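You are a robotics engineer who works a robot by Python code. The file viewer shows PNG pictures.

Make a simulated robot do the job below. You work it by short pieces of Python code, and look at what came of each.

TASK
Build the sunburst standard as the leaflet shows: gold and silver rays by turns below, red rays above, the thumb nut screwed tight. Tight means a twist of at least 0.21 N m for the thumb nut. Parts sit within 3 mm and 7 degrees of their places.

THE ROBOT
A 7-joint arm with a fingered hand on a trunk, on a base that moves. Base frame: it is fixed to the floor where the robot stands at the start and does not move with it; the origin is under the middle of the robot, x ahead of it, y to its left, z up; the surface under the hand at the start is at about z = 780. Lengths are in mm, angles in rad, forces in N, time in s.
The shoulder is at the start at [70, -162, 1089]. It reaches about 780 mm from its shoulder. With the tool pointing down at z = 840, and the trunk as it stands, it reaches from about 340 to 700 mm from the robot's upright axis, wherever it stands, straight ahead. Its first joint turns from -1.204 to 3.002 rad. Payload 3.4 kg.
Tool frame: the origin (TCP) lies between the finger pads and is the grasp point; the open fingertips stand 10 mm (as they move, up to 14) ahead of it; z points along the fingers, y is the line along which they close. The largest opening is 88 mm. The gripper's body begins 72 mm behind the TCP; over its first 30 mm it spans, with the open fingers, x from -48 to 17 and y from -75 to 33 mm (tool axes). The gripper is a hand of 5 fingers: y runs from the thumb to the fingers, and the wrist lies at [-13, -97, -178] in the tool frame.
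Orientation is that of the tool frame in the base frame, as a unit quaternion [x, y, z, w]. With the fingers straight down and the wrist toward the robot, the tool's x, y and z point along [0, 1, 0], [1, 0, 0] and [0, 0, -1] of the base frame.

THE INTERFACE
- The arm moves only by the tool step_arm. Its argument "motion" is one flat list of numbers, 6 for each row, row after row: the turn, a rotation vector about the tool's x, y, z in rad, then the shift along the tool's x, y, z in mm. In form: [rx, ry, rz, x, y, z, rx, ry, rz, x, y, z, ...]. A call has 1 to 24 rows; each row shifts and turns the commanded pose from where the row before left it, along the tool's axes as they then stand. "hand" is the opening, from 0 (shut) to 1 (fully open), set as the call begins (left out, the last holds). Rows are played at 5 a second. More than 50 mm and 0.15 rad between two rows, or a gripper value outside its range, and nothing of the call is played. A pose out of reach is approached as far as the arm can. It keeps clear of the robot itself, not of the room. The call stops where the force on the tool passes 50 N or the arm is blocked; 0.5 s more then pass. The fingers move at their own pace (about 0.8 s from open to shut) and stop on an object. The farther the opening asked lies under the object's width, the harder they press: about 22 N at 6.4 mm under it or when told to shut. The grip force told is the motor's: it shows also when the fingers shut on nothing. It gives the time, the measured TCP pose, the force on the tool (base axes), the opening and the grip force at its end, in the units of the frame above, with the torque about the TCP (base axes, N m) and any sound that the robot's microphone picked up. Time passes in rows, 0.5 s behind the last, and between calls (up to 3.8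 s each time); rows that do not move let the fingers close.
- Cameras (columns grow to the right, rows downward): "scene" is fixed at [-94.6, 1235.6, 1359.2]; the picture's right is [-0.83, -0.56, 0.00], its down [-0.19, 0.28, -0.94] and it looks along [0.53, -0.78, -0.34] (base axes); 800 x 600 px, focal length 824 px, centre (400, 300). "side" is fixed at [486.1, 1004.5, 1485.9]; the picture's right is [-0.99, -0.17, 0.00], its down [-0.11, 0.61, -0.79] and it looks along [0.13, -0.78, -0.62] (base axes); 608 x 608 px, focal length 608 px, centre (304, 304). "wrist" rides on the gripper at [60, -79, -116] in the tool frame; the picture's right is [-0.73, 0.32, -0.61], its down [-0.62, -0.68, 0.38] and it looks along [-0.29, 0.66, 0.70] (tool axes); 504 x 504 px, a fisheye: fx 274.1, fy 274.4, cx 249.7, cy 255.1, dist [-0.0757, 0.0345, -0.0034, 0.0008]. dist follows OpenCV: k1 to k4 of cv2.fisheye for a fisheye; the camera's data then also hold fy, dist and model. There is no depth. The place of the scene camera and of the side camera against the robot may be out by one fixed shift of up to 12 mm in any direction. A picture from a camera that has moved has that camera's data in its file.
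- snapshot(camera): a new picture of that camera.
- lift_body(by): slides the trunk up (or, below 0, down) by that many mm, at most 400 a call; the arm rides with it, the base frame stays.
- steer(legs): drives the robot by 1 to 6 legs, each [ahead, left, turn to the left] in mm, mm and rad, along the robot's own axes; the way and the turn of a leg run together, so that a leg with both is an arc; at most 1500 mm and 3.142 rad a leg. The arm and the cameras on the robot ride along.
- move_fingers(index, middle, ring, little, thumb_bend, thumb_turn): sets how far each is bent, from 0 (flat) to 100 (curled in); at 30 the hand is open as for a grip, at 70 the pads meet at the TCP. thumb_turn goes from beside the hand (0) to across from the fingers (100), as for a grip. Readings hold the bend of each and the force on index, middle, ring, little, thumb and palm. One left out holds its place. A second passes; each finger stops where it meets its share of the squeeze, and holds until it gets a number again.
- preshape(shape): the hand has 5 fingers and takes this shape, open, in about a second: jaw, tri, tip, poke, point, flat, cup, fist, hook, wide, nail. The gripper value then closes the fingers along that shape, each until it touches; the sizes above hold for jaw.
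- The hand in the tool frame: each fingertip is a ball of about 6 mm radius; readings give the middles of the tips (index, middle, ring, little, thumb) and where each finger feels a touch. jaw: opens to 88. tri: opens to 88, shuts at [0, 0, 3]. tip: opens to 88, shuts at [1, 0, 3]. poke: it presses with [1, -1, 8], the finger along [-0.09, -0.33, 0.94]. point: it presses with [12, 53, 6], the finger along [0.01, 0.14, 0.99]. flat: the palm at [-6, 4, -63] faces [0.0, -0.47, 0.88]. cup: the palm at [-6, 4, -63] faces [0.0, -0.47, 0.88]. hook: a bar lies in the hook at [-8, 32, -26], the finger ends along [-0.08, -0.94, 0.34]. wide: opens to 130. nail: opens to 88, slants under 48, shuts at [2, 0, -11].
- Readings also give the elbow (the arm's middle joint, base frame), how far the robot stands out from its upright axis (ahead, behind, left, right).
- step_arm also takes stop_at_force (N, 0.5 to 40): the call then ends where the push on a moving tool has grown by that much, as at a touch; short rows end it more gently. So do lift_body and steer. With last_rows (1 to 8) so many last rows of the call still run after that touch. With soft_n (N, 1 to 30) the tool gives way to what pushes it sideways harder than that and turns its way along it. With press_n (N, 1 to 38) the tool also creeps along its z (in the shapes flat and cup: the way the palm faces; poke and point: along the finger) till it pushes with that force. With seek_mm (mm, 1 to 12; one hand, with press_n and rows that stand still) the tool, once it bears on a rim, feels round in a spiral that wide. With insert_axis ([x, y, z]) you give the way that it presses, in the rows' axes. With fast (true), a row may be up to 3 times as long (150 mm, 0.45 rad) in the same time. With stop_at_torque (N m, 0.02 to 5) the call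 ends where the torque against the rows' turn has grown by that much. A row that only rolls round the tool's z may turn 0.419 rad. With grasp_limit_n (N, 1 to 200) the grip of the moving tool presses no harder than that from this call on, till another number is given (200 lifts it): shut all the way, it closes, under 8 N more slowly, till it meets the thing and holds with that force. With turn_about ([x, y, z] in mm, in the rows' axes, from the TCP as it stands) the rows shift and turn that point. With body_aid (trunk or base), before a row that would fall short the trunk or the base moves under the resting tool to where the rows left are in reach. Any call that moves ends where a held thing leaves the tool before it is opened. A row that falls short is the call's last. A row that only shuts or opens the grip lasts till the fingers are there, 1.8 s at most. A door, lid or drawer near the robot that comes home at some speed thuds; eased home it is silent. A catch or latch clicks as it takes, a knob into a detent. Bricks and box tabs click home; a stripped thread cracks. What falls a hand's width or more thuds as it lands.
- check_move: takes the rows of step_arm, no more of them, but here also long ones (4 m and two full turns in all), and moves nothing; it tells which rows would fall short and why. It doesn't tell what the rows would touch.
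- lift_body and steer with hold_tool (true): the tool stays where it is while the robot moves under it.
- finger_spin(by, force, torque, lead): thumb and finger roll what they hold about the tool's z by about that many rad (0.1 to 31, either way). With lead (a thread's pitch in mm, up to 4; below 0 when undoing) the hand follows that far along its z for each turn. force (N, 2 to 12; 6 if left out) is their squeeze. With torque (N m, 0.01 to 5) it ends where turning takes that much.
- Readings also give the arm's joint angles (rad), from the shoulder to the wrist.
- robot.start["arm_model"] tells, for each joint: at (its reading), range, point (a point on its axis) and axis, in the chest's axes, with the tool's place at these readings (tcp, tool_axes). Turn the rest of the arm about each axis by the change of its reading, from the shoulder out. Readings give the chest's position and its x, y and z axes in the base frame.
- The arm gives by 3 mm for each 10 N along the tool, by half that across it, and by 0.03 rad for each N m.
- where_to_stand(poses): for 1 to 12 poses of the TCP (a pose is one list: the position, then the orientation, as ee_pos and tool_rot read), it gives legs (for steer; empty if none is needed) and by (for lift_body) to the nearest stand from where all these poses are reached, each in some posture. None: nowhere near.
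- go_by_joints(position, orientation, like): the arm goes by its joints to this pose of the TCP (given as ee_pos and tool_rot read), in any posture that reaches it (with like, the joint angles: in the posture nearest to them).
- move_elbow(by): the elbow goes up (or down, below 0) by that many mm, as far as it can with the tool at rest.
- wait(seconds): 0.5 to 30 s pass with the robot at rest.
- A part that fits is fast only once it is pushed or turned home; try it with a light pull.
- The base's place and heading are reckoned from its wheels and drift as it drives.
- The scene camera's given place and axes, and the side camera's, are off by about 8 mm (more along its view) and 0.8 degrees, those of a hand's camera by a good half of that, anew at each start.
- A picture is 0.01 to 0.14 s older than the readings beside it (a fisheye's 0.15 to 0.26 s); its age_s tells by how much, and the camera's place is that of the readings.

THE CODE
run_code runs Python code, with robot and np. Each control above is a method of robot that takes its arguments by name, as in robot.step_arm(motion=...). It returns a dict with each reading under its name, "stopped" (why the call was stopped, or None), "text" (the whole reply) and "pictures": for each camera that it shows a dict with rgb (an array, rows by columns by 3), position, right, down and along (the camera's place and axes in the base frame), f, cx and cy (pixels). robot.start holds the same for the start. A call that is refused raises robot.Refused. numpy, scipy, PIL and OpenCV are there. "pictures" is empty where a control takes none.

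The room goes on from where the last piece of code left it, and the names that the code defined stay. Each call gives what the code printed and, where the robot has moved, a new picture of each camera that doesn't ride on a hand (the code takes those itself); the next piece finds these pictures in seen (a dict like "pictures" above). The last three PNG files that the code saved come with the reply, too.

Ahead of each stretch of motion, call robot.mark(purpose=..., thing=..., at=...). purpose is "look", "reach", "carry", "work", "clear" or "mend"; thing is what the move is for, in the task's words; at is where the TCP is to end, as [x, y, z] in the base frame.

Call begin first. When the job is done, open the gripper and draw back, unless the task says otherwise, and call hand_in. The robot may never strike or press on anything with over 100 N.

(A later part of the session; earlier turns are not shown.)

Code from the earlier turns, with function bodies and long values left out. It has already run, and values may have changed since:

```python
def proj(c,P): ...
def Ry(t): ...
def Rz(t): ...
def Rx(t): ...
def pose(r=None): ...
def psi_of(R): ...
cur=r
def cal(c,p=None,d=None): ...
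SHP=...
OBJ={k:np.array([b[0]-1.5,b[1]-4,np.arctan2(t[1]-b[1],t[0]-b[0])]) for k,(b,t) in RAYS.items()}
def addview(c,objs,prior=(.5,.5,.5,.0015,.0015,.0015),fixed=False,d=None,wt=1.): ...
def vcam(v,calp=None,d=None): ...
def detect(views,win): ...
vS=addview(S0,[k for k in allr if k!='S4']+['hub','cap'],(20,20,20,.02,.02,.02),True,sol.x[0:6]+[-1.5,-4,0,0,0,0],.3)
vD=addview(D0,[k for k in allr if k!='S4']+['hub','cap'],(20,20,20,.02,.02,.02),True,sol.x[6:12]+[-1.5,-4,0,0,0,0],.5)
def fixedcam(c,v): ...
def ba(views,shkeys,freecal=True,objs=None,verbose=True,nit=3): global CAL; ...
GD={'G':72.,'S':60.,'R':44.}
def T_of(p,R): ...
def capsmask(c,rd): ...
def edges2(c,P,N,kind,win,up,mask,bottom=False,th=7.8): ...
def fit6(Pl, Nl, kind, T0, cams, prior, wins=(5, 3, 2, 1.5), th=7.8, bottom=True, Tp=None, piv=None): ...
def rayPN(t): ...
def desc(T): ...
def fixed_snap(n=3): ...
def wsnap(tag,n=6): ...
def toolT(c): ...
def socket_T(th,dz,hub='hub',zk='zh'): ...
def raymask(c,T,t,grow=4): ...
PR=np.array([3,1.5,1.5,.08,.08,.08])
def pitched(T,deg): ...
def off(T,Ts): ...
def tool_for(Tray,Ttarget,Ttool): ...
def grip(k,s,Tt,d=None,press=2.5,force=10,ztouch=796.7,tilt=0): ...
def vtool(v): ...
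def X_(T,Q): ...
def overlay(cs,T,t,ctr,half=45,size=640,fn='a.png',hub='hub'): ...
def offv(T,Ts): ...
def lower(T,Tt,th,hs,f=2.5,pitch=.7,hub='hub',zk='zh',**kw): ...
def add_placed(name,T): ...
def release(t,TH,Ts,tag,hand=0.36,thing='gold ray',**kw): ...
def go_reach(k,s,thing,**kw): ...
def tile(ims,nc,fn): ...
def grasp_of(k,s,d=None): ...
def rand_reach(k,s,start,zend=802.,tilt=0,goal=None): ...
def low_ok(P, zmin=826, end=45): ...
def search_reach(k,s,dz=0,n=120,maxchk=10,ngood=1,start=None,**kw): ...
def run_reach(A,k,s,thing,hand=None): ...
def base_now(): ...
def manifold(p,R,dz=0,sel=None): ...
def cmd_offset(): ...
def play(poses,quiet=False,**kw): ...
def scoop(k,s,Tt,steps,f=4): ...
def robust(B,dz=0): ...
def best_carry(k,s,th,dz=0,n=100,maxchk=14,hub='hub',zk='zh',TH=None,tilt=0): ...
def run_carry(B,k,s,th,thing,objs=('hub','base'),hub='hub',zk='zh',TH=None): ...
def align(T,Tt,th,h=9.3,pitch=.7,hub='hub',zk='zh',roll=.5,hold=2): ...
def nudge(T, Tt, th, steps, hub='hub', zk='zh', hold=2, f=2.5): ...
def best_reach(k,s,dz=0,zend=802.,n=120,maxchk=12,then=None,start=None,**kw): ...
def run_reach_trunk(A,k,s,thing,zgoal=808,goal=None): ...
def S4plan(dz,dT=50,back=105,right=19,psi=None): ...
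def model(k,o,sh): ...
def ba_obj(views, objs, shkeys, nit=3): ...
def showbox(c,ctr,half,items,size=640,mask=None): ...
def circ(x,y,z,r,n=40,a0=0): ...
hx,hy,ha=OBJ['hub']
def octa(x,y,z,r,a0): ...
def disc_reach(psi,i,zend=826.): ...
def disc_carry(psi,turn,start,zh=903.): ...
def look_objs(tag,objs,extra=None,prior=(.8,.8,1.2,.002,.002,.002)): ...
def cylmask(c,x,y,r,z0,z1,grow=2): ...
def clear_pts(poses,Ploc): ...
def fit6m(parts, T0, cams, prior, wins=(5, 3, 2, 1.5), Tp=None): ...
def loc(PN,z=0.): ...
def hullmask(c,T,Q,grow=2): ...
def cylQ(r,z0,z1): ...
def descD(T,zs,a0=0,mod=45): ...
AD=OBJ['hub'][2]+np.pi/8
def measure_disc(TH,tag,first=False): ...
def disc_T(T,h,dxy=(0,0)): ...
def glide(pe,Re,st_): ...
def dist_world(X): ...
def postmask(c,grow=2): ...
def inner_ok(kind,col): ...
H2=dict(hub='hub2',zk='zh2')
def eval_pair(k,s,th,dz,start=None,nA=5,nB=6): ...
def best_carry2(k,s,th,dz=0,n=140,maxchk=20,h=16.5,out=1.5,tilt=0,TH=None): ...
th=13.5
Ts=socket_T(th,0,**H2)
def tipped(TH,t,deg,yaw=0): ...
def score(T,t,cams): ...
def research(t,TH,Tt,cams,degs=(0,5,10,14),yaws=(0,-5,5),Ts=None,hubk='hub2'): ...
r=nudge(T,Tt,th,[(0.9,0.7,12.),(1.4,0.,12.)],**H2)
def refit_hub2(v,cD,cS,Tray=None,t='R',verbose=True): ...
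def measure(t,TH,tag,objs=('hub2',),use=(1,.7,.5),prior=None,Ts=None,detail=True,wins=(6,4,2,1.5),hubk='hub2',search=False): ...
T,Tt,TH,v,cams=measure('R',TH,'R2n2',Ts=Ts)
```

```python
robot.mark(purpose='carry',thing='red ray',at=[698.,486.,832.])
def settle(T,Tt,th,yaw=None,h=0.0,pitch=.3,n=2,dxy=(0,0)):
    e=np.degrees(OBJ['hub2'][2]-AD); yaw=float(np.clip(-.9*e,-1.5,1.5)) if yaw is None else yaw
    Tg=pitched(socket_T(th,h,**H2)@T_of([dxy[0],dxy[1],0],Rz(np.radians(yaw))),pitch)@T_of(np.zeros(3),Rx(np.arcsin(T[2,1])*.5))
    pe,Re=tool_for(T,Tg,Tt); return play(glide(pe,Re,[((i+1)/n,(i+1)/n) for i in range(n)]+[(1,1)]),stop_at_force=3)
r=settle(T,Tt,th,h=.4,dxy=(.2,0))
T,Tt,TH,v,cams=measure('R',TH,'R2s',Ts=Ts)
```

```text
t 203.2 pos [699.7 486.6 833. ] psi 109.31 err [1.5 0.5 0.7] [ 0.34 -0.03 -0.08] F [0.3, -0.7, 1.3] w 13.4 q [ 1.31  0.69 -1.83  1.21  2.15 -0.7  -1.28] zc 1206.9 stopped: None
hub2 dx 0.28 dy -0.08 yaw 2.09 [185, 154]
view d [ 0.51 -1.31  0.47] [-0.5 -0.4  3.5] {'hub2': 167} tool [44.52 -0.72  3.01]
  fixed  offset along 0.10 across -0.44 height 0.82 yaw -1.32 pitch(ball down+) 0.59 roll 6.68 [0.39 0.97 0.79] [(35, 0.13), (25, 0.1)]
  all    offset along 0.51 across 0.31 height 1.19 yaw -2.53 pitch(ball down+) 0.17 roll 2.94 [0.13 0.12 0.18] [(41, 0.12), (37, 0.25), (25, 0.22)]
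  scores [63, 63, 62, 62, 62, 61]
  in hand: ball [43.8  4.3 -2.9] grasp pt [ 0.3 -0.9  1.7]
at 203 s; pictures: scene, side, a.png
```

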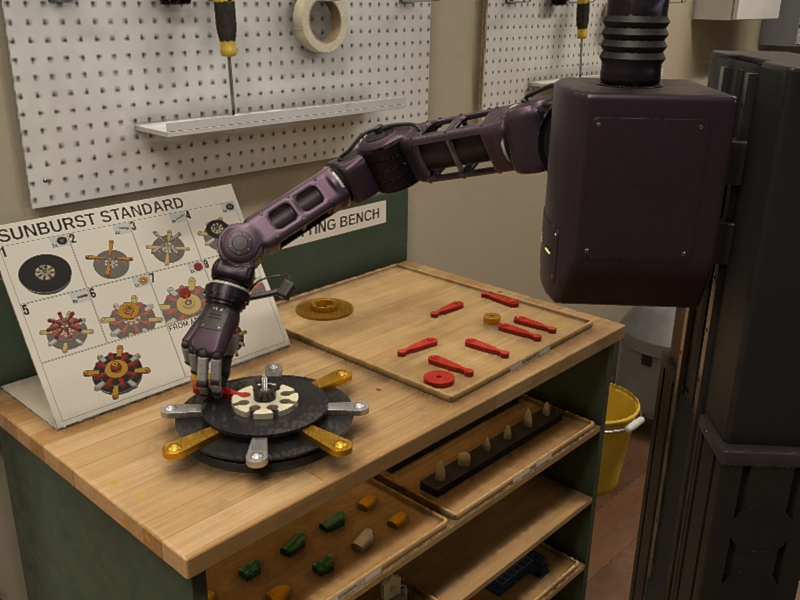

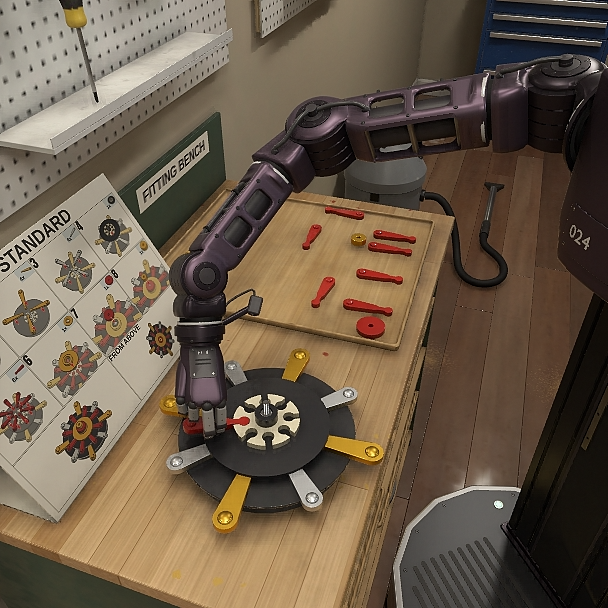

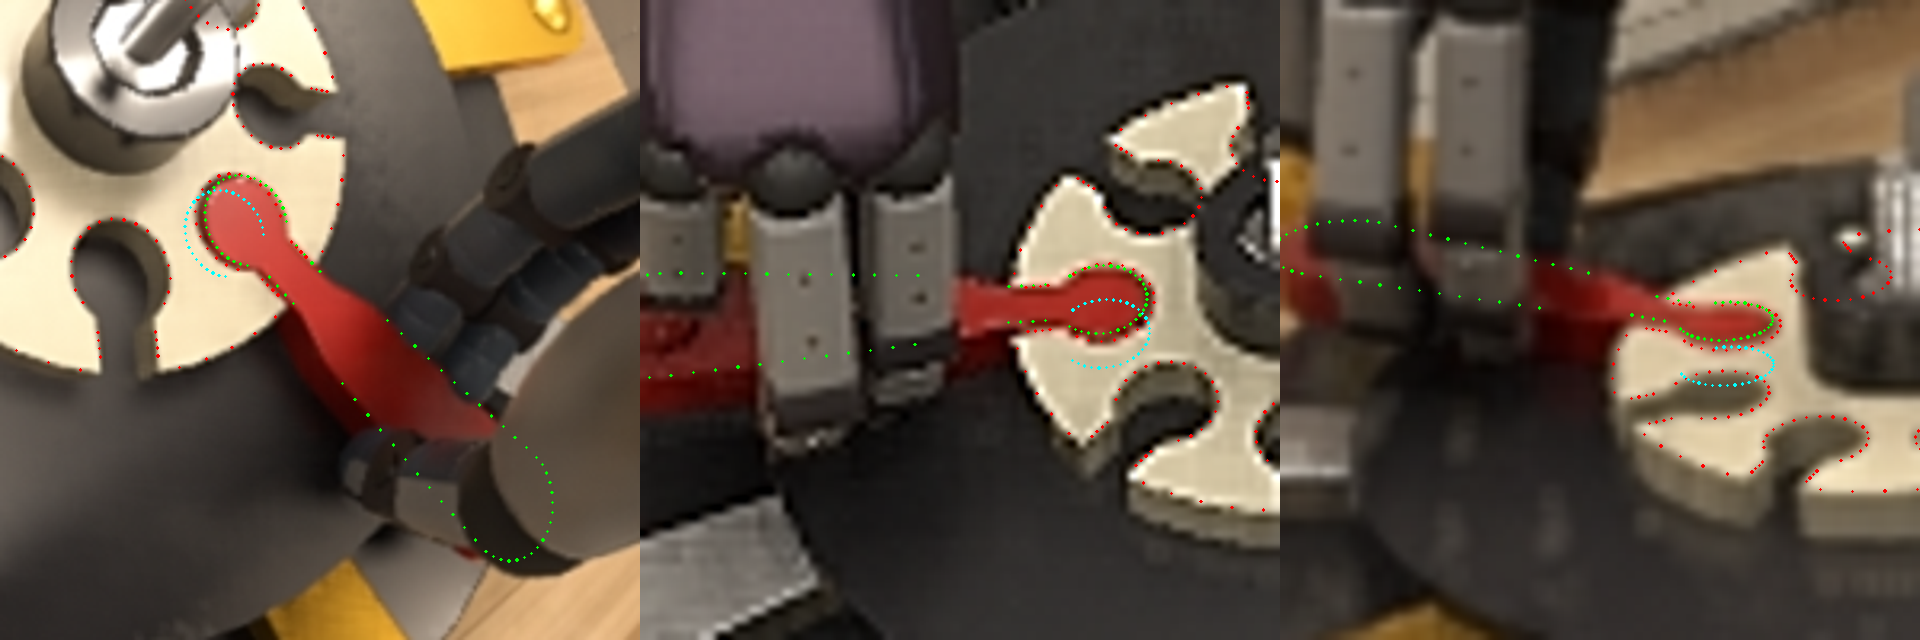

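```python
robot.mark(purpose='mend',thing='upper black disc: turn it back true',at=[699.,484.,834.])
def about(P,ctr,deg,dz=0):
    p,R=P; Q=Rz(np.radians(deg)); c=np.r_[ctr,0]; return (c+Q@(p-c)+[0,0,dz],Q@R)
P0=pose(); off_=P0[0]-Tt[:3,3]; ctr=np.array([hx,hy])+off_[:2]
P1=about(P0,ctr,-1.1); P2=about(P0,ctr,-2.2)
bl=about((T[:3,3]+off_,np.eye(3)),ctr,-2.2)[0][:2]
P3=about(P2,bl,0,1.3); P4=about(P3,bl,1.7)
r=play([P1,P2,P2,P3,P3,P4,P4,P4])
T,Tt,TH,v,cams=measure('R',TH,'R2t',Ts=Ts)
```

```text
t 204.9 pos [699.1 484.3 835.1] psi 108.95 err [-1.  -0.7  0.8] [-0.24  0.19  0.13] F [0.7, 1.1, -0.4] w 12.7 q [ 1.31  0.7  -1.83  1.22  2.14 -0.69 -1.26] zc 1206.9 stopped: None
hub2 dx 0.31 dy -0.02 yaw 0.41 [185, 155]
view d [ 0.02 -0.34 -0.67] [-0.4 -0.6 -0.8] {'hub2': 162} tool [43.46  0.14  3.99]
  fixed  offset along -0.03 across -0.35 height 1.02 yaw -0.49 pitch(ball down+) 1.84 roll 4.52 [0.39 0.89 0.78] [(40, 0.07), (30, 0.12)]
  all    offset along -0.23 across -0.09 height 1.06 yaw -0.94 pitch(ball down+) 1.84 roll 2.25 [0.13 0.11 0.17] [(41, 0.14), (39, 0.11), (29, 0.19)]
  scores [69, 68, 68, 67, 67, 62]
  in hand: ball [43.6  3.8 -1.6] grasp pt [-0.  -0.9  1.6]
at 205 s; pictures: scene, side, a.png
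```

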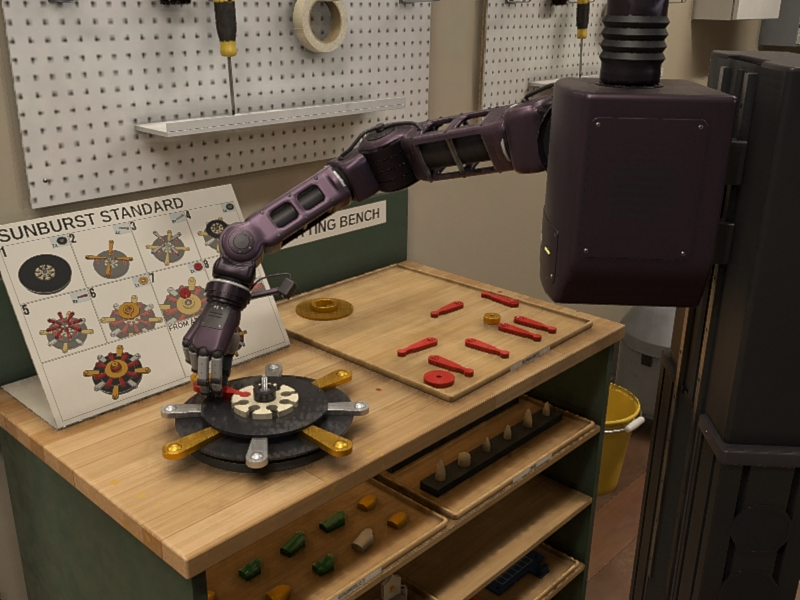

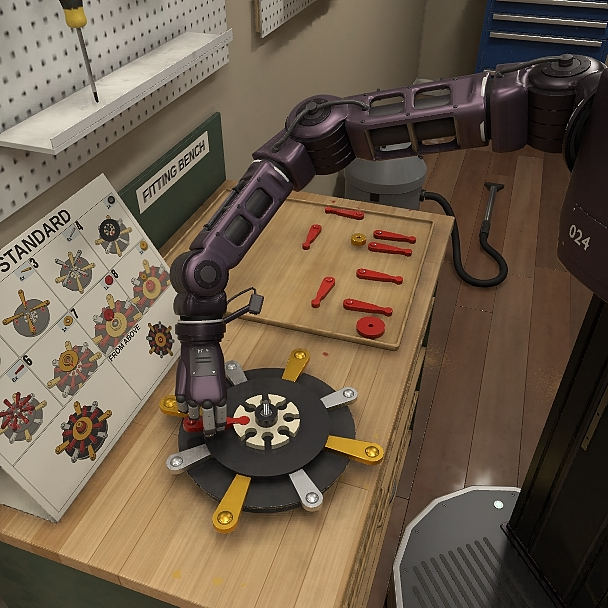

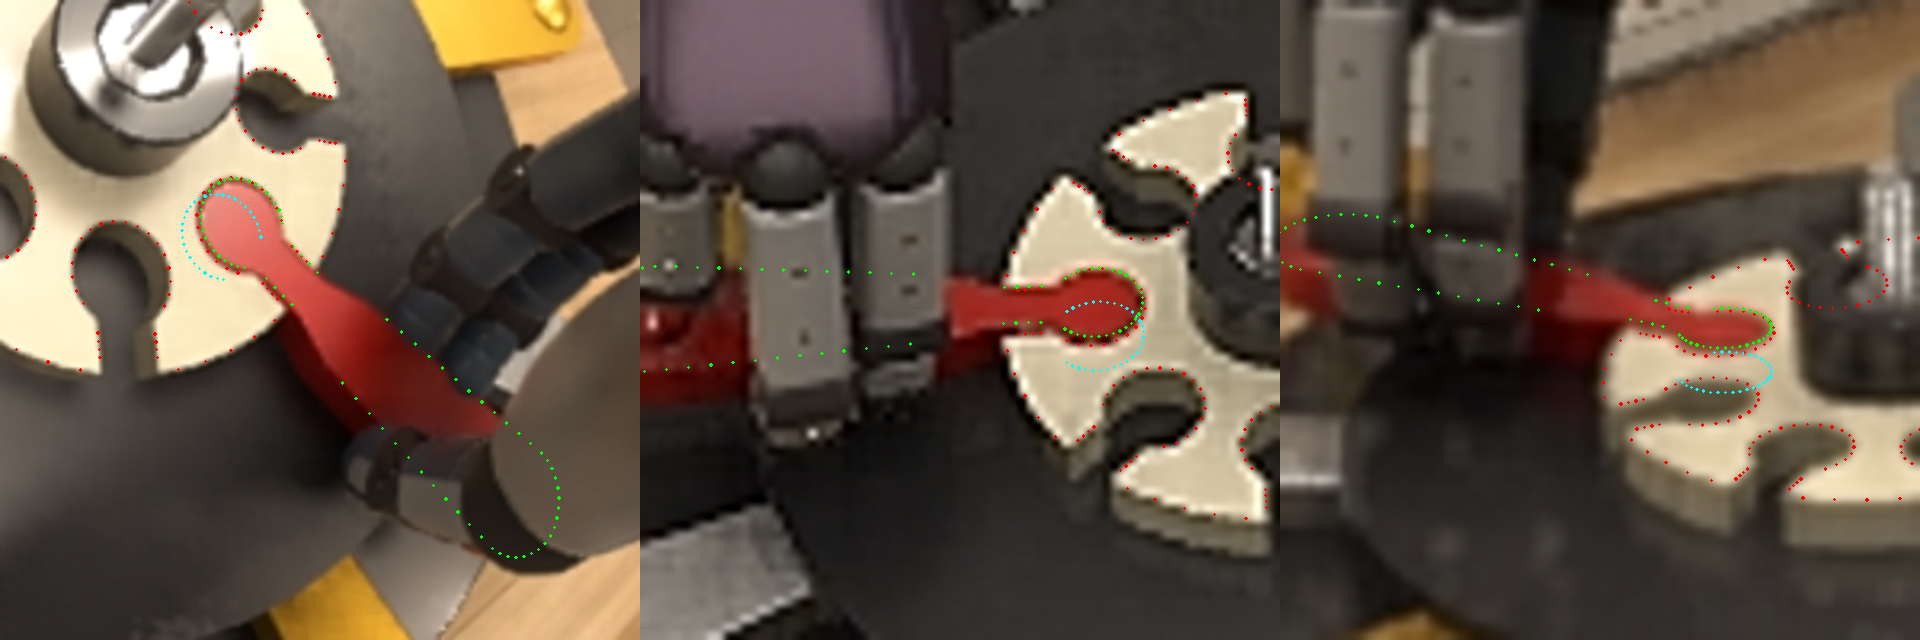

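```python
T,Tt,TH,v,cams=release('R',TH,Ts,'R2rel',hand=0.33,thing='red ray'); add_placed('pR13',T)
```

```text
t 206.6 [699.2, 484.2, 835.1] F [0.0, 0.1, -0.5] M [0.01, 0.0, -0.02] w 28.5 grip 0.1 [0.0, 0.0, 0.0, 0.0, 0.0, 0.1] tips [[8.1, 20.6, 4.3], [-6.4, 20.3, 2.8], [0.2, -21.9, 3.2]] touch None None {'mean force': [0.17, 0.0, -0.03]}
hub2 dx 0.33 dy -0.08 yaw 0.20 [185, 155]
view d [-0.03 -0.3  -0.62] [-0.7 -0.4 -1. ] {'hub2': 165} tool [43.49  0.37  4.  ]
  fixed  offset along 0.01 across -0.78 height 0.47 yaw -0.16 pitch(ball down+) 0.28 roll 4.86 [0.4  1.01 0.88] [(37, 0.1), (18, 0.11)]
  all    offset along -0.11 across -0.02 height 0.98 yaw -1.27 pitch(ball down+) 0.01 roll 1.37 [0.14 0.13 0.19] [(52, 0.16), (37, 0.15), (17, 0.33)]
  scores [70, 70, 70, 69, 69, 69]
  in hand: ball [43.5  3.7 -1.5] grasp pt [ 0.1 -1.3  3.1]
at 207 s; pictures: scene, side, a.png
```

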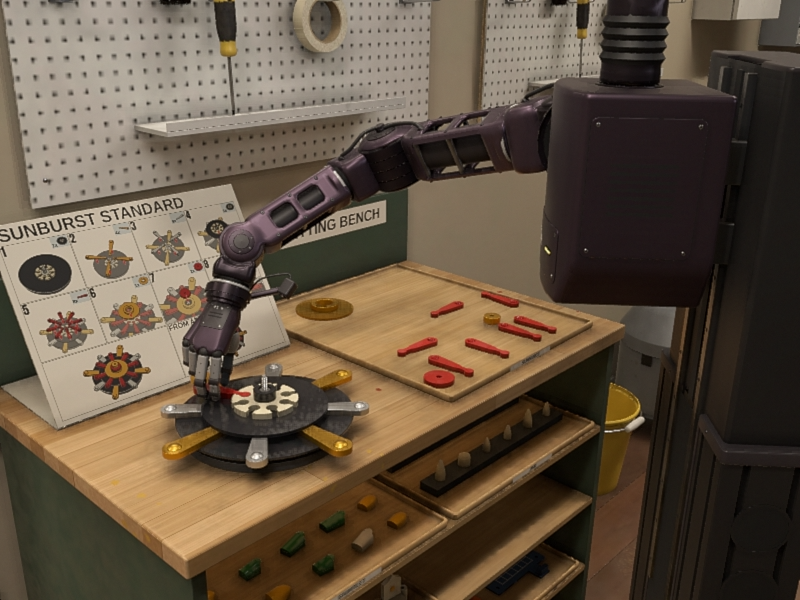

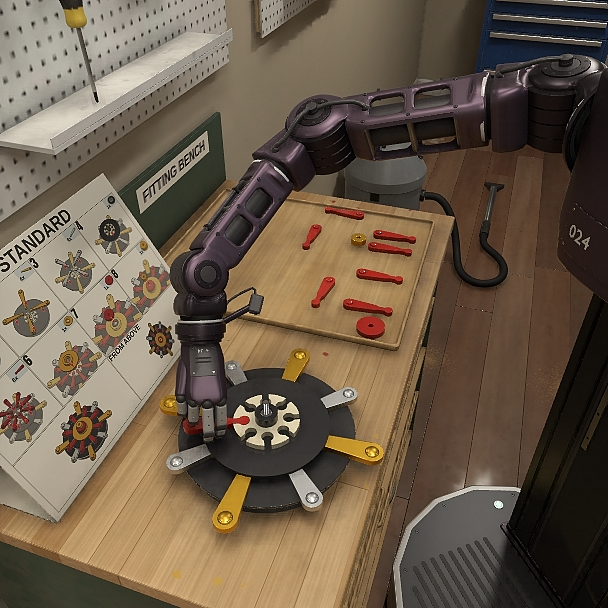

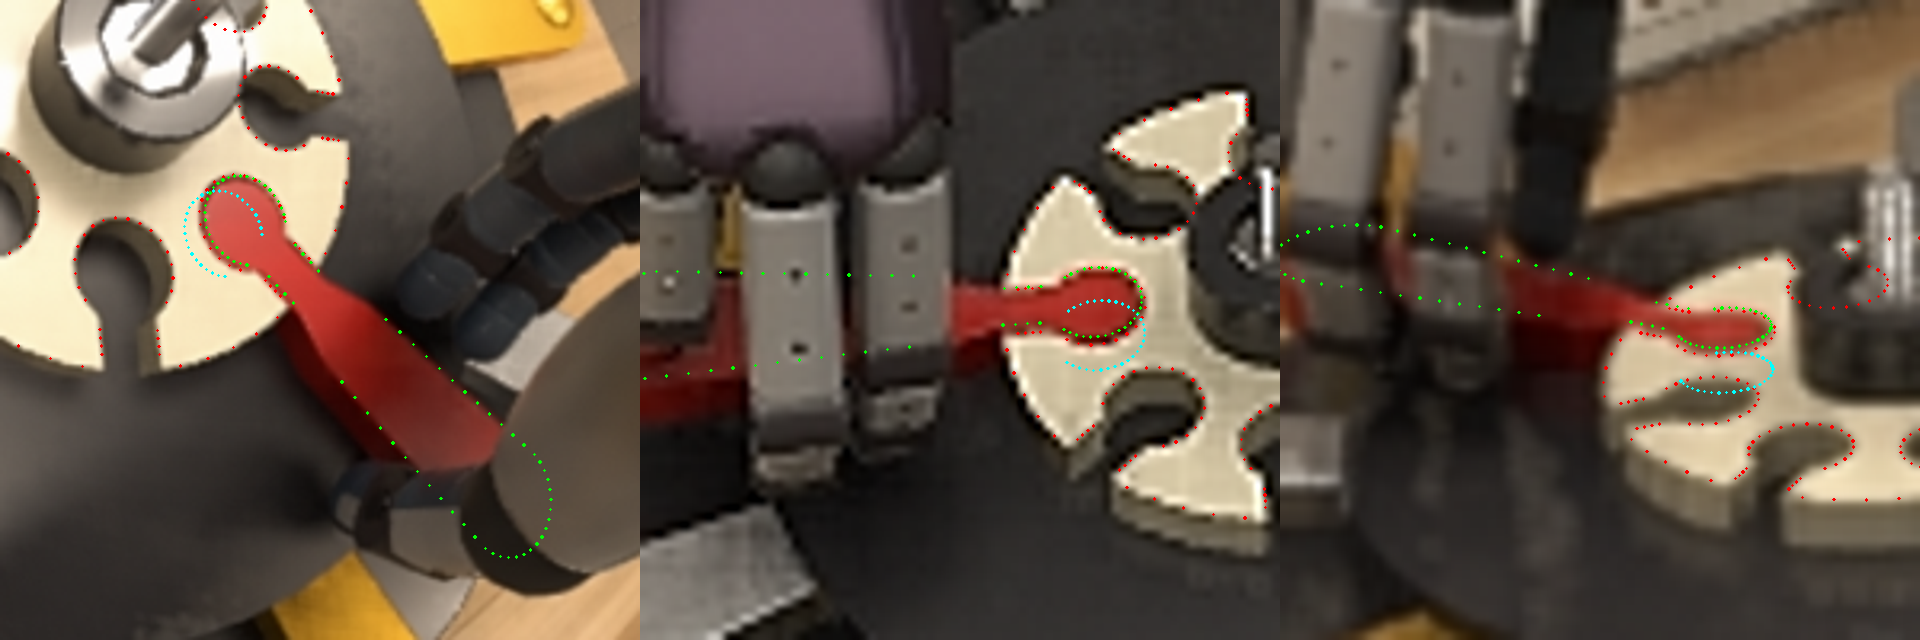

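```python
def seat2(t,th,T,Tt,TH,tag,tol=1.0,skip_align=False):
    if not skip_align:
        r=align(T,Tt,th,h=11.,**H2)
        if r is None: return T,Tt,TH,False
        T,Tt,TH,v,cams=measure(t,TH,tag+'b',Ts=socket_T(th,0,**H2))
    o=offv(T,socket_T(th,0,**H2))
    if np.hypot(*o[:2])>tol and not skip_align: return T,Tt,TH,False
    hs=[max(o[2]-.4,10.2),9.6,8.5,6.5,4.2,2.0] if o[2]>9.0 else [o[2],6.5,4.2,2.0]
    r=lower(T,Tt,th,hs,pitch=1.,**H2); print(r['finger forces'],r.get('touch'))
    T,Tt,TH,v,cams=measure(t,TH,tag+'dn',Ts=socket_T(th,0,**H2))
    return T,Tt,TH,offv(T,socket_T(th,0,**H2))[2]<5.5
A=best_reach('R3',1,zend=806.)
print(np.array([[*q,psi_of(Q)] for q,Q in A]).round(0)[:5])
v,Tt=run_reach(A,'R3',1,'red ray')
```

```text
reach 0 19.0 [[699.0, 484.0, 875.0, 109.0], [589.0, 278.0, 877.0, 102.0], [495.0, 50.0, 848.0, 85.0]] 18 
[[695. 477. 853. 109.]
 [678. 444. 869. 108.]
 [659. 408. 875. 106.]
 [639. 372. 876. 105.]
 [620. 335. 876. 104.]]
14 {'post': 18, 'leaflet': 125, 'wall': 217}
t 210.7 pos [496.8  50.3 803.8] psi 85.64 err [ 1.7  0.1 -2.2] [-0.01 -0.34  0.17] F [-1.0, 0.1, 0.8] w 28.5 q [ 1.61  2.01 -2.46  1.7   2.38 -0.74 -1.97] zc 1206.8 stopped: None
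elbow [326.4, -66.9, 1180.0] [[8.1, 20.6, 4.3], [-6.4, 20.3, 2.8], [0.2, -21.9, 3.2]]
view d [-0.76 -0.27 -0.18] [-0.9  0.  -0.9] {'R4': 73, 'R7': 36, 'R3': 49, 'R1': 47, 'cap': 57}
[496.1  49.9 803.6] [495.1  50.2] 85.5
at 211 s; pictures: scene, side, a.png
```

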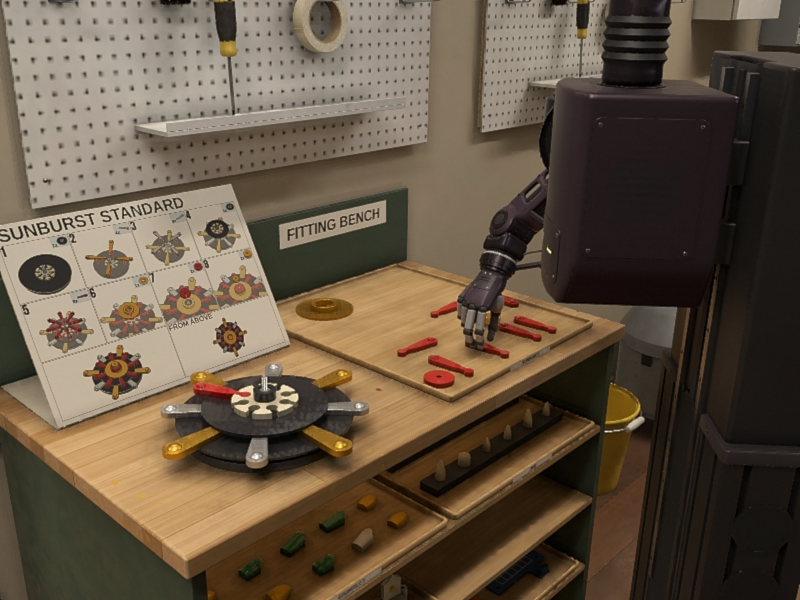

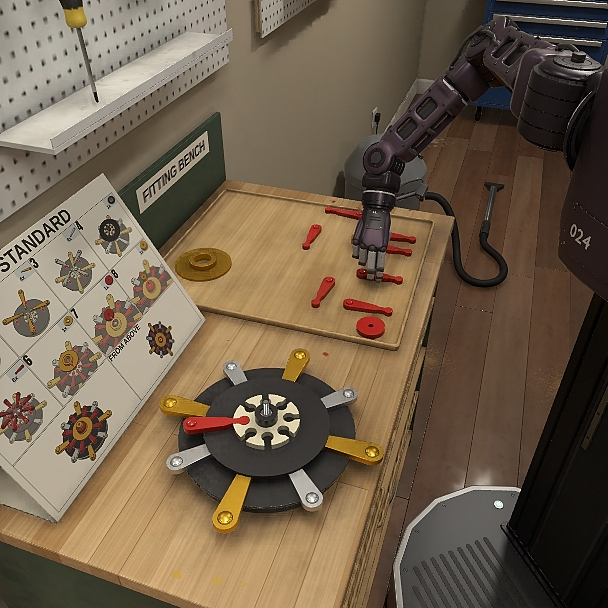

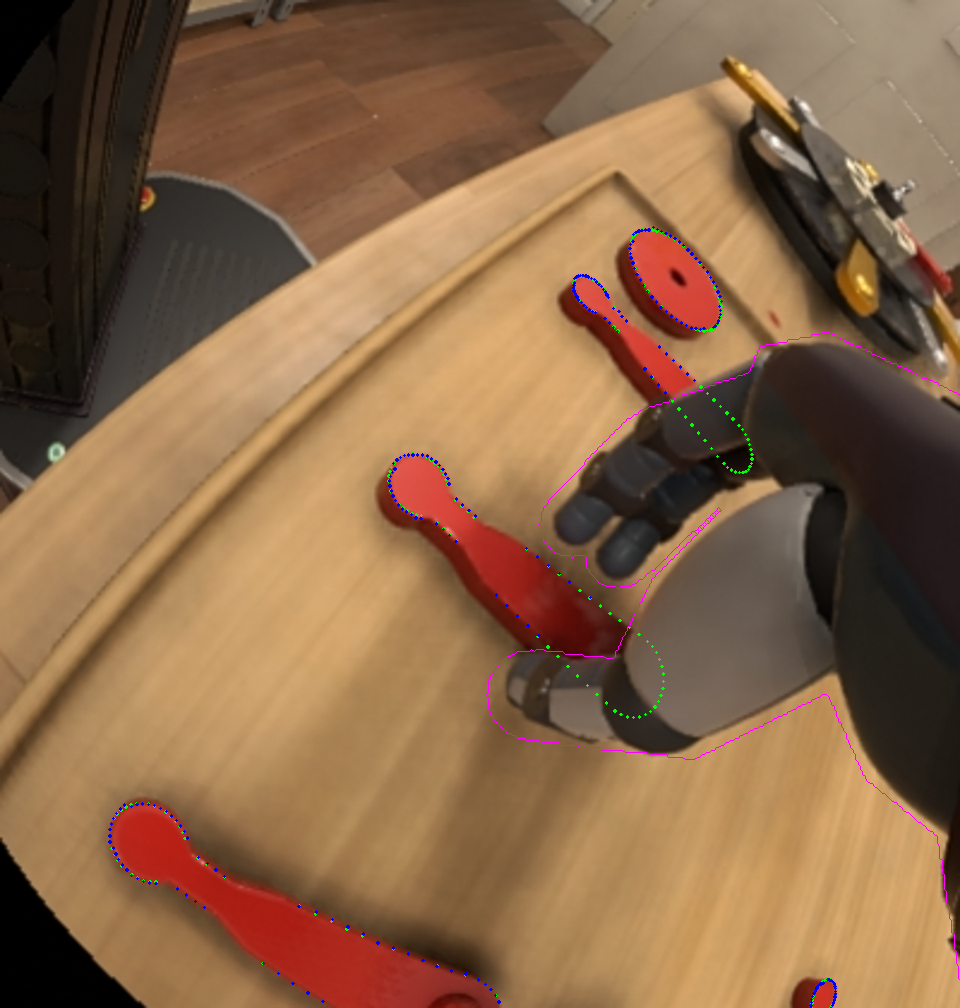

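```python
def survey(fn=None):
    Dn,Sn=fixed_snap(); cD=fixedcam(Dn,vD); cS=fixedcam(Sn,vS); refit_hub2(None,cD,cS)
    cams=[(cD,capsmask(cD,cur)|postmask(cD,1),.7),(cS,capsmask(cS,cur)|postmask(cS,1),.5)]; Pl,Nl=rayPN('R'); it=[]
    for k in sorted(OBJ):
        if k[:2]=='pR':
            th_=np.degrees(OBJ[k][2]); Ts_=socket_T(th_,0,**H2); T0=socket_T(th_,.7,**H2)
            T,sd,info,M=fit6(Pl,Nl,'R',T0,cams,np.array([1,1,.5,.01,.01,.08]),wins=(5,3,2,1.5),bottom=False,piv=[0,0,0]); add_placed(k,T); it.append((X_(T,Pl),(0,255,0)))
            print(k,off(T,Ts_),info)
    if fn: tile([showbox(c[0],np.array([hx,hy,830.]),130,it,900) for c in cams],2,fn)
survey()
r=grip('R3',1,Tt,ztouch=795.6)
assert r['finger forces'][4]>5
th=328.5; Ts=socket_T(th,0,**H2); B=best_carry2('R3',1,th,h=17.5)
T,Tt,TH,v,cams=run_carry(B,'R3',1,th,'red ray',objs=('hub2',),**H2)
```

```text
hub2 dx 0.34 dy -0.04 yaw 0.24 [216, 196]
pR13 offset along -0.05 across -0.30 height 0.60 yaw 0.05 [(77, 0.14), (58, 0.25)]
t 212.3 [496.1, 51.1, 795.4] F [-0.3, -1.1, 2.7] M [0.02, 0.04, 0.0] w 28.7 grip 0.1 [0.9, 0.0, 0.1, 0.1, 1.5, 0.0] tips [[7.9, 19.9, 3.3], [-6.4, 20.3, 2.8], [0.2, -21.9, 3.2]] touch [[10.9, 20.9, 9.9], None, None, None, [4.0, -24.2, 10.2]] None {'mean force': [-0.34, -0.4, 0.44]}
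t 213.6 [496.4, 49.8, 796.1] F [-0.1, -0.2, 0.9] M [-0.03, 0.02, -0.03] w 11.7 grip 10.1 [5.4, 4.7, 0.1, 0.1, 11.6, 0.0] tips [[6.6, 10.5, 3.3], [-8.1, 10.8, 3.0], [0.1, -14.5, 2.7]] touch [[7.4, 6.2, 3.2], [-7.5, 7.9, 2.6], None, None, [0.4, -12.0, 3.4]] None {'mean force': [-0.06, -0.19, 2.89]}
carry 0 20.6 [[496.0, 50.0, 845.0, 85.0], [619.0, 266.0, 865.0, 81.0], [705.0, 420.0, 878.0, 61.0]] 10 
t 217.6 pos [693.7 428.  845.1] psi 61.18 err [ 0.7  0.5 -3.8] [-0.22  0.06  0.11] F [-0.7, 0.2, -0.2] w 10.4 q [ 1.3   0.97 -1.85  1.68  1.05 -0.49  0.44] zc 1207.6 stopped: None
[5.2, 5.0, 0.0, 0.0, 10.3, 0.0] [[8.6, 6.4, 3.4], [-8.0, 7.2, 3.8], None, None, [-0.5, -10.7, 3.3]] elbow [568.4, 124.3, 1149.6]
hub2 dx 0.35 dy -0.07 yaw 0.21 [198, 193]
view d [0.27 0.23 0.39] [ 0.1 -0.2  0.1] {'hub2': 181} tool [45.85  2.74 15.08]
  fixed  offset along 2.22 across -0.54 height 14.01 yaw 1.86  pitch(ball down+) -0.55 roll -3.47 [0.75 0.4  0.62] [(38, 0.15), (41, 0.13)]
  all    offset along 2.37 across 0.16 height 14.79 yaw 0.77  pitch(ball down+) -1.56 roll -0.34 [0.13 0.13 0.2 ] [(39, 0.16), (39, 0.27), (41, 0.3)]
  scores [70, 68, 68, 68, 68, 25]
  in hand: ball [43.6 -0.5  0.3] grasp pt [-0.4 -2.   1.5]
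at 218 s; pictures: scene, side, a.png
```

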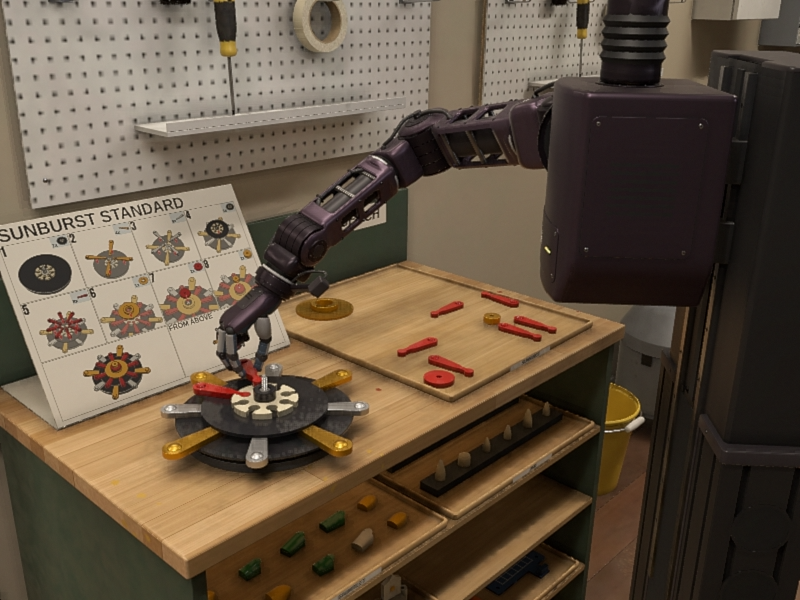

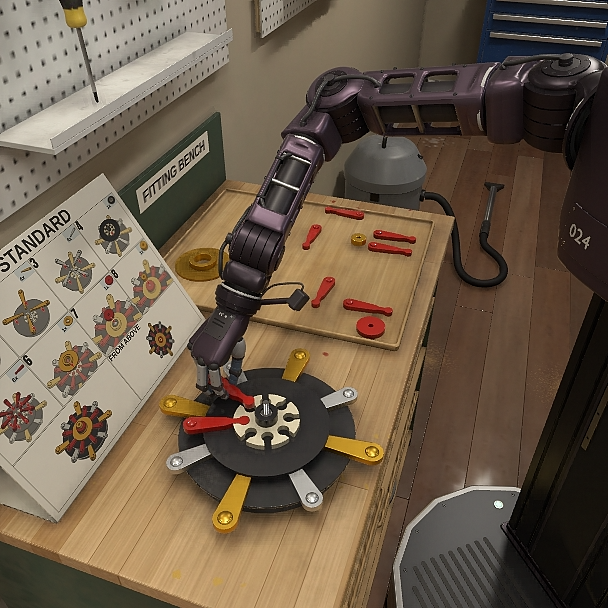

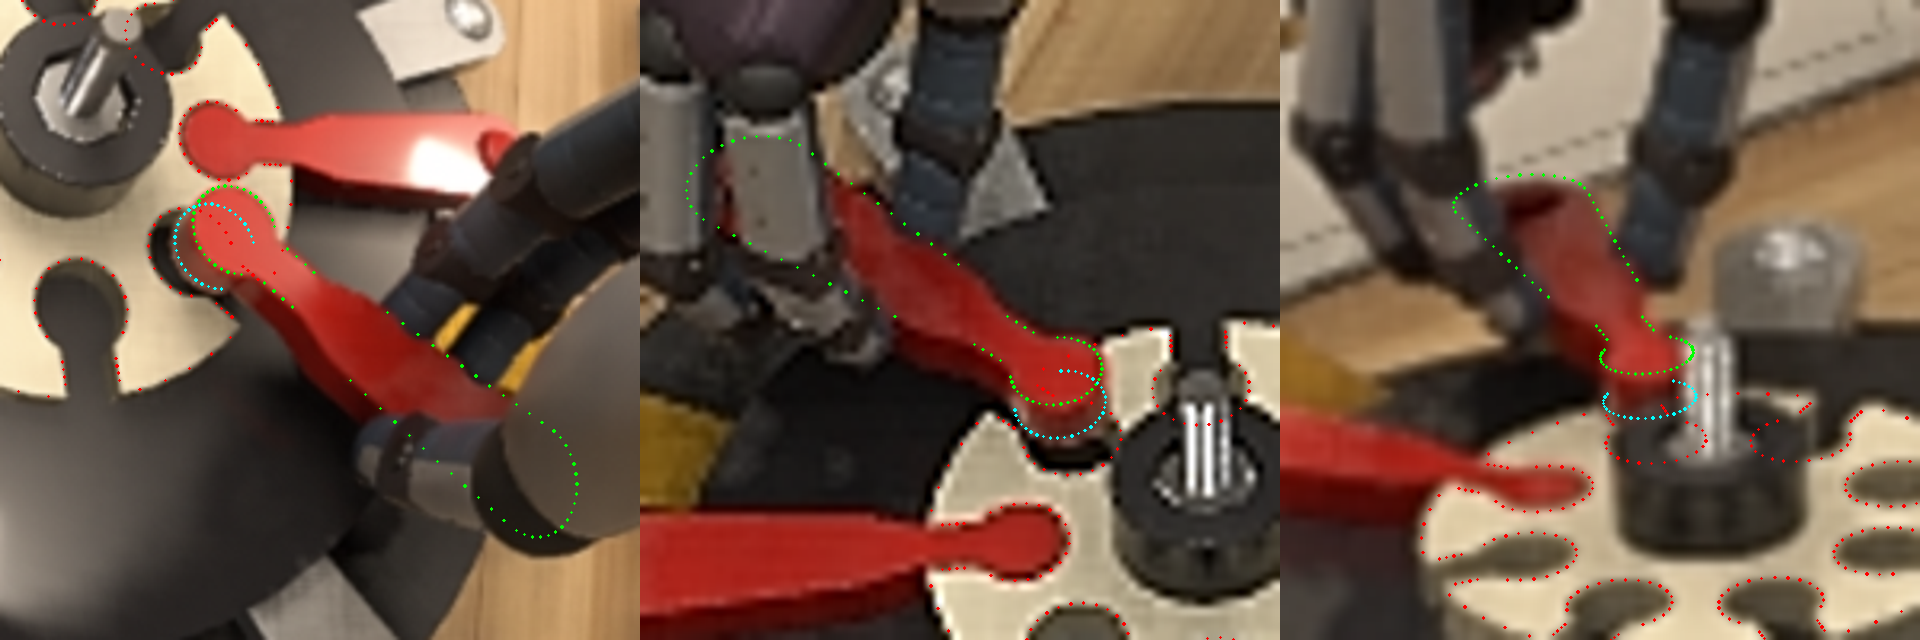

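```python
T,Tt,TH,ok=seat2('R',th,T,Tt,TH,'R3'); print(ok)
```

```text
t 218.6 pos [691.  428.5 844.4] psi 60.32 err [-0.3 -0.1  1.4] [ 0.26 -0.03 -0.09] F [1.0, 0.0, 0.7] w 10.4 q [ 1.27  0.97 -1.81  1.72  0.91 -0.54  0.56] zc 1207.6 stopped: None
hub2 dx 0.34 dy -0.06 yaw 0.22 [192, 192]
view d [-0.57 -0.25 -0.13] [-1.1  0.6 -0.7] {'hub2': 190} tool [42.88  0.68 13.75]
  fixed  offset along -0.40 across -1.05 height 11.55 yaw 0.21  pitch(ball down+) 0.81 roll -1.78 [0.73 0.45 0.67] [(39, 0.13), (32, 0.14)]
  all    offset along -0.54 across -0.99 height 11.54 yaw -0.11  pitch(ball down+) 0.55 roll 0.82 [0.12 0.13 0.19] [(39, 0.15), (38, 0.17), (33, 0.15)]
  scores [71, 70, 70, 70, 70, 25]
  in hand: ball [43.5 -0.3  0.6] grasp pt [-0.5 -1.8  1.8]
False
at 219 s; pictures: scene, side, a.png
```

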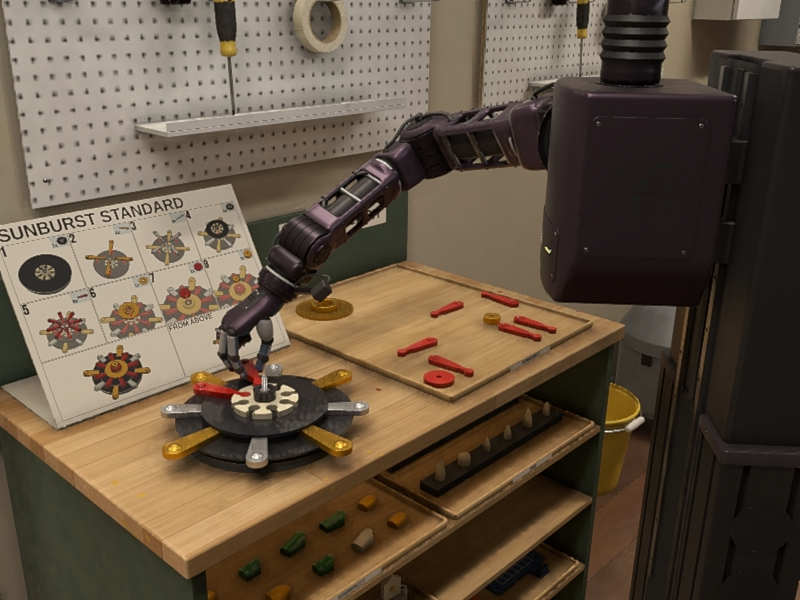

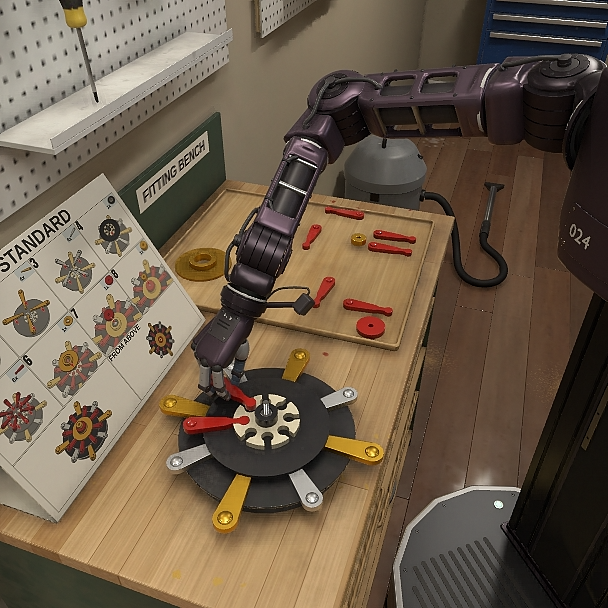

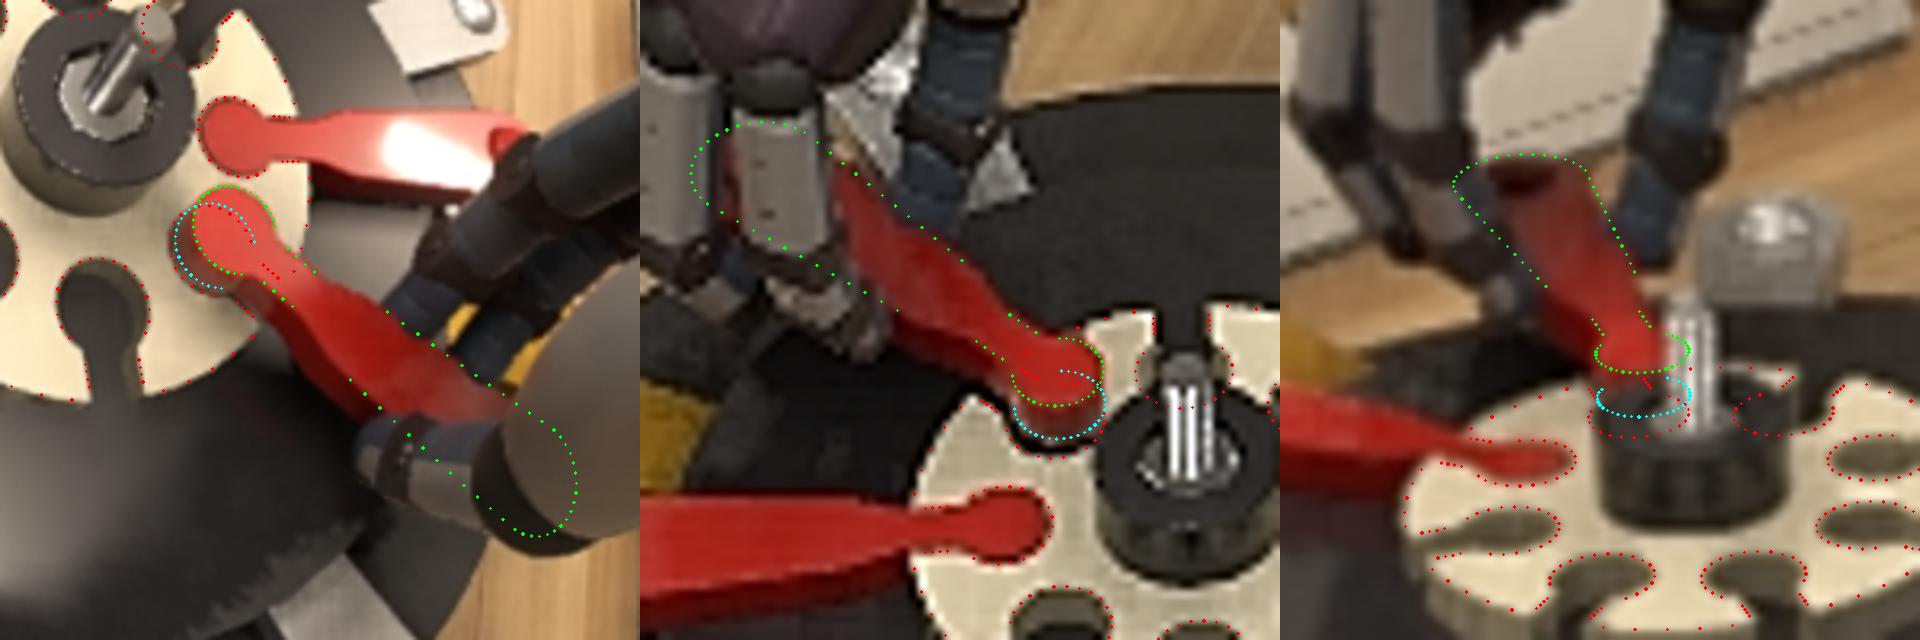

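```python
def finish(t,th,T,Tt,TH,tag,tol=.55,hend=2.0):
    for i in range(3):
        o=offv(T,socket_T(th,0,**H2))
        if np.hypot(*o[:2])<=tol or o[2]<7: break
        h=max(9.4,min(o[2]-.6,9.9))
        nudge(T,Tt,th,[(0,0,(o[2]+h)/2),(0,0,h)],hold=1,**H2); T,Tt,TH,v,cams=measure(t,TH,tag+'n%d'%i,Ts=socket_T(th,0,**H2))
    o=offv(T,socket_T(th,0,**H2))
    if np.hypot(*o[:2])>tol+.25 and o[2]>=7: return T,Tt,TH,False
    hs=[h for h in (9.6,8.2,6.3,4.1) if h<o[2]-.3]+[hend]
    r=nudge(T,Tt,th,[(o[0]*.3,o[1]*.3,h) for h in hs],hold=1,**H2); print(r['finger forces'],r.get('touch'))
    T,Tt,TH,v,cams=measure(t,TH,tag+'dn',Ts=socket_T(th,0,**H2))
    return T,Tt,TH,offv(T,socket_T(th,0,**H2))[2]<5.5
T,Tt,TH,ok=finish('R',th,T,Tt,TH,'R3'); print(ok)
```

```text
t 219.4 pos [690.8 429.9 843.6] psi 60.32 err [-1.2  0.8  0.8] [0. 0. 0.] F [-0.2, 0.0, -0.1] w 9.8 q [ 1.27  0.97 -1.81  1.71  0.91 -0.54  0.56] zc 1207.6 stopped: None
hub2 dx 0.35 dy -0.06 yaw 0.22 [193, 193]
view d [ 0.04 -0.29 -0.91] [-1.3  0.5 -0.3] {'hub2': 191} tool [42.52  2.06 12.17]
  fixed  offset along -0.83 across 1.32 height 8.25 yaw -1.24  pitch(ball down+) 2.74 roll -0.94 [0.8  0.53 0.86] [(42, 0.11), (23, 0.17)]
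  all    offset along -0.55 across 0.74 height 7.55 yaw -0.74  pitch(ball down+) 3.49 roll 1.66 [0.11 0.13 0.21] [(40, 0.14), (42, 0.17), (19, 0.23)]
  scores [67, 66, 66, 66, 34, 21]
  in hand: ball [43.2 -0.   3. ] grasp pt [-0.7 -1.9  2. ]
t 220.4 pos [690.9 428.2 844.1] psi 60.32 err [ 0.  -0.8 -1.4] [0. 0. 0.] F [-0.6, -0.9, 0.0] w 9.7 q [ 1.27  0.97 -1.81  1.71  0.91 -0.54  0.55] zc 1207.6 stopped: None
hub2 dx 0.34 dy -0.06 yaw 0.23 [193, 193]
view d [ 0.11 -0.03 -0.09] [-0.7  0.4 -1.1] {'hub2': 190} tool [43.46  0.92 13.52]
  fixed  offset along 0.01 across 0.27 height 9.77 yaw -1.62  pitch(ball down+) 2.82 roll -1.35 [0.76 0.45 0.73] [(38, 0.15), (31, 0.22)]
  all    offset along 0.40 across -0.39 height 9.02 yaw -0.91  pitch(ball down+) 3.24 roll 1.24 [0.12 0.13 0.2 ] [(40, 0.15), (39, 0.2), (32, 0.27)]
  scores [67, 67, 67, 66, 66, 65]
  in hand: ball [43.2 -0.   2.9] grasp pt [-0.7 -2.   2. ]
t 221.5 pos [690.  429.1 846. ] psi 60.32 err [-0.8  0.4  1.5] [0. 0. 0.] F [0.2, -0.4, 0.2] w 9.7 q [ 1.27  0.97 -1.81  1.72  0.91 -0.54  0.56] zc 1207.6 stopped: None
hub2 dx 0.35 dy -0.06 yaw 0.23 [192, 192]
view d [ 0.98  0.27 -1.38] [-1.3 -0.4 -0.6] {'hub2': 180} tool [42.87  1.95 14.18]
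  fixed  offset along -0.92 across 0.52 height 10.42 yaw -0.49  pitch(ball down+) 3.38 roll -0.80 [0.71 0.45 0.69] [(39, 0.13), (35, 0.17)]
  all    offset along -0.17 across -0.09 height 9.55 yaw -0.08  pitch(ball down+) 3.94 roll 1.62 [0.11 0.12 0.2 ] [(41, 0.12), (39, 0.14), (31, 0.33)]
  scores [70, 69, 69, 68, 68, 26]
  in hand: ball [43.2 -0.8  3. ] grasp pt [-0.7 -2.1  1.6]
t 222.6 pos [691.  429.8 837.6] psi 60.21 err [ 0.9  0.7 -0.8] [ 0.   -0.   -0.11] F [0.3, 0.3, 0.0] w 9.7 q [ 1.25  0.96 -1.81  1.7   0.9  -0.52  0.56] zc 1207.6 stopped: None
[5.4, 5.1, 0.0, 0.1, 10.4, 0.0] [[6.9, 6.4, 4.2], [-7.2, 7.5, 2.9], None, None, [-0.6, -11.2, 2.9]]
hub2 dx 0.33 dy -0.07 yaw 0.21 [188, 187]
view d [ 0.03 -0.79  1.15] [-0.4 -0.1 -0.3] {'hub2': 186} tool [43.01  1.8   8.31]
  fixed  offset along 0.26 across -0.57 height 2.66 yaw 0.57  pitch(ball down+) 5.09 roll -0.78 [1.11 1.16 1.97] [(42, 0.1), (12, 0.12)]
  all    offset along -0.17 across 0.04 height 3.67 yaw -0.39  pitch(ball down+) 3.73 roll 1.96 [0.12 0.14 0.22] [(41, 0.18), (42, 0.14), (12, 0.38)]
  scores [62, 61, 61, 61, 61, 61]
  in hand: ball [43.4 -0.5  3. ] grasp pt [-0.6 -2.1  1.8]
True
at 223 s; pictures: scene, side, a.png
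```

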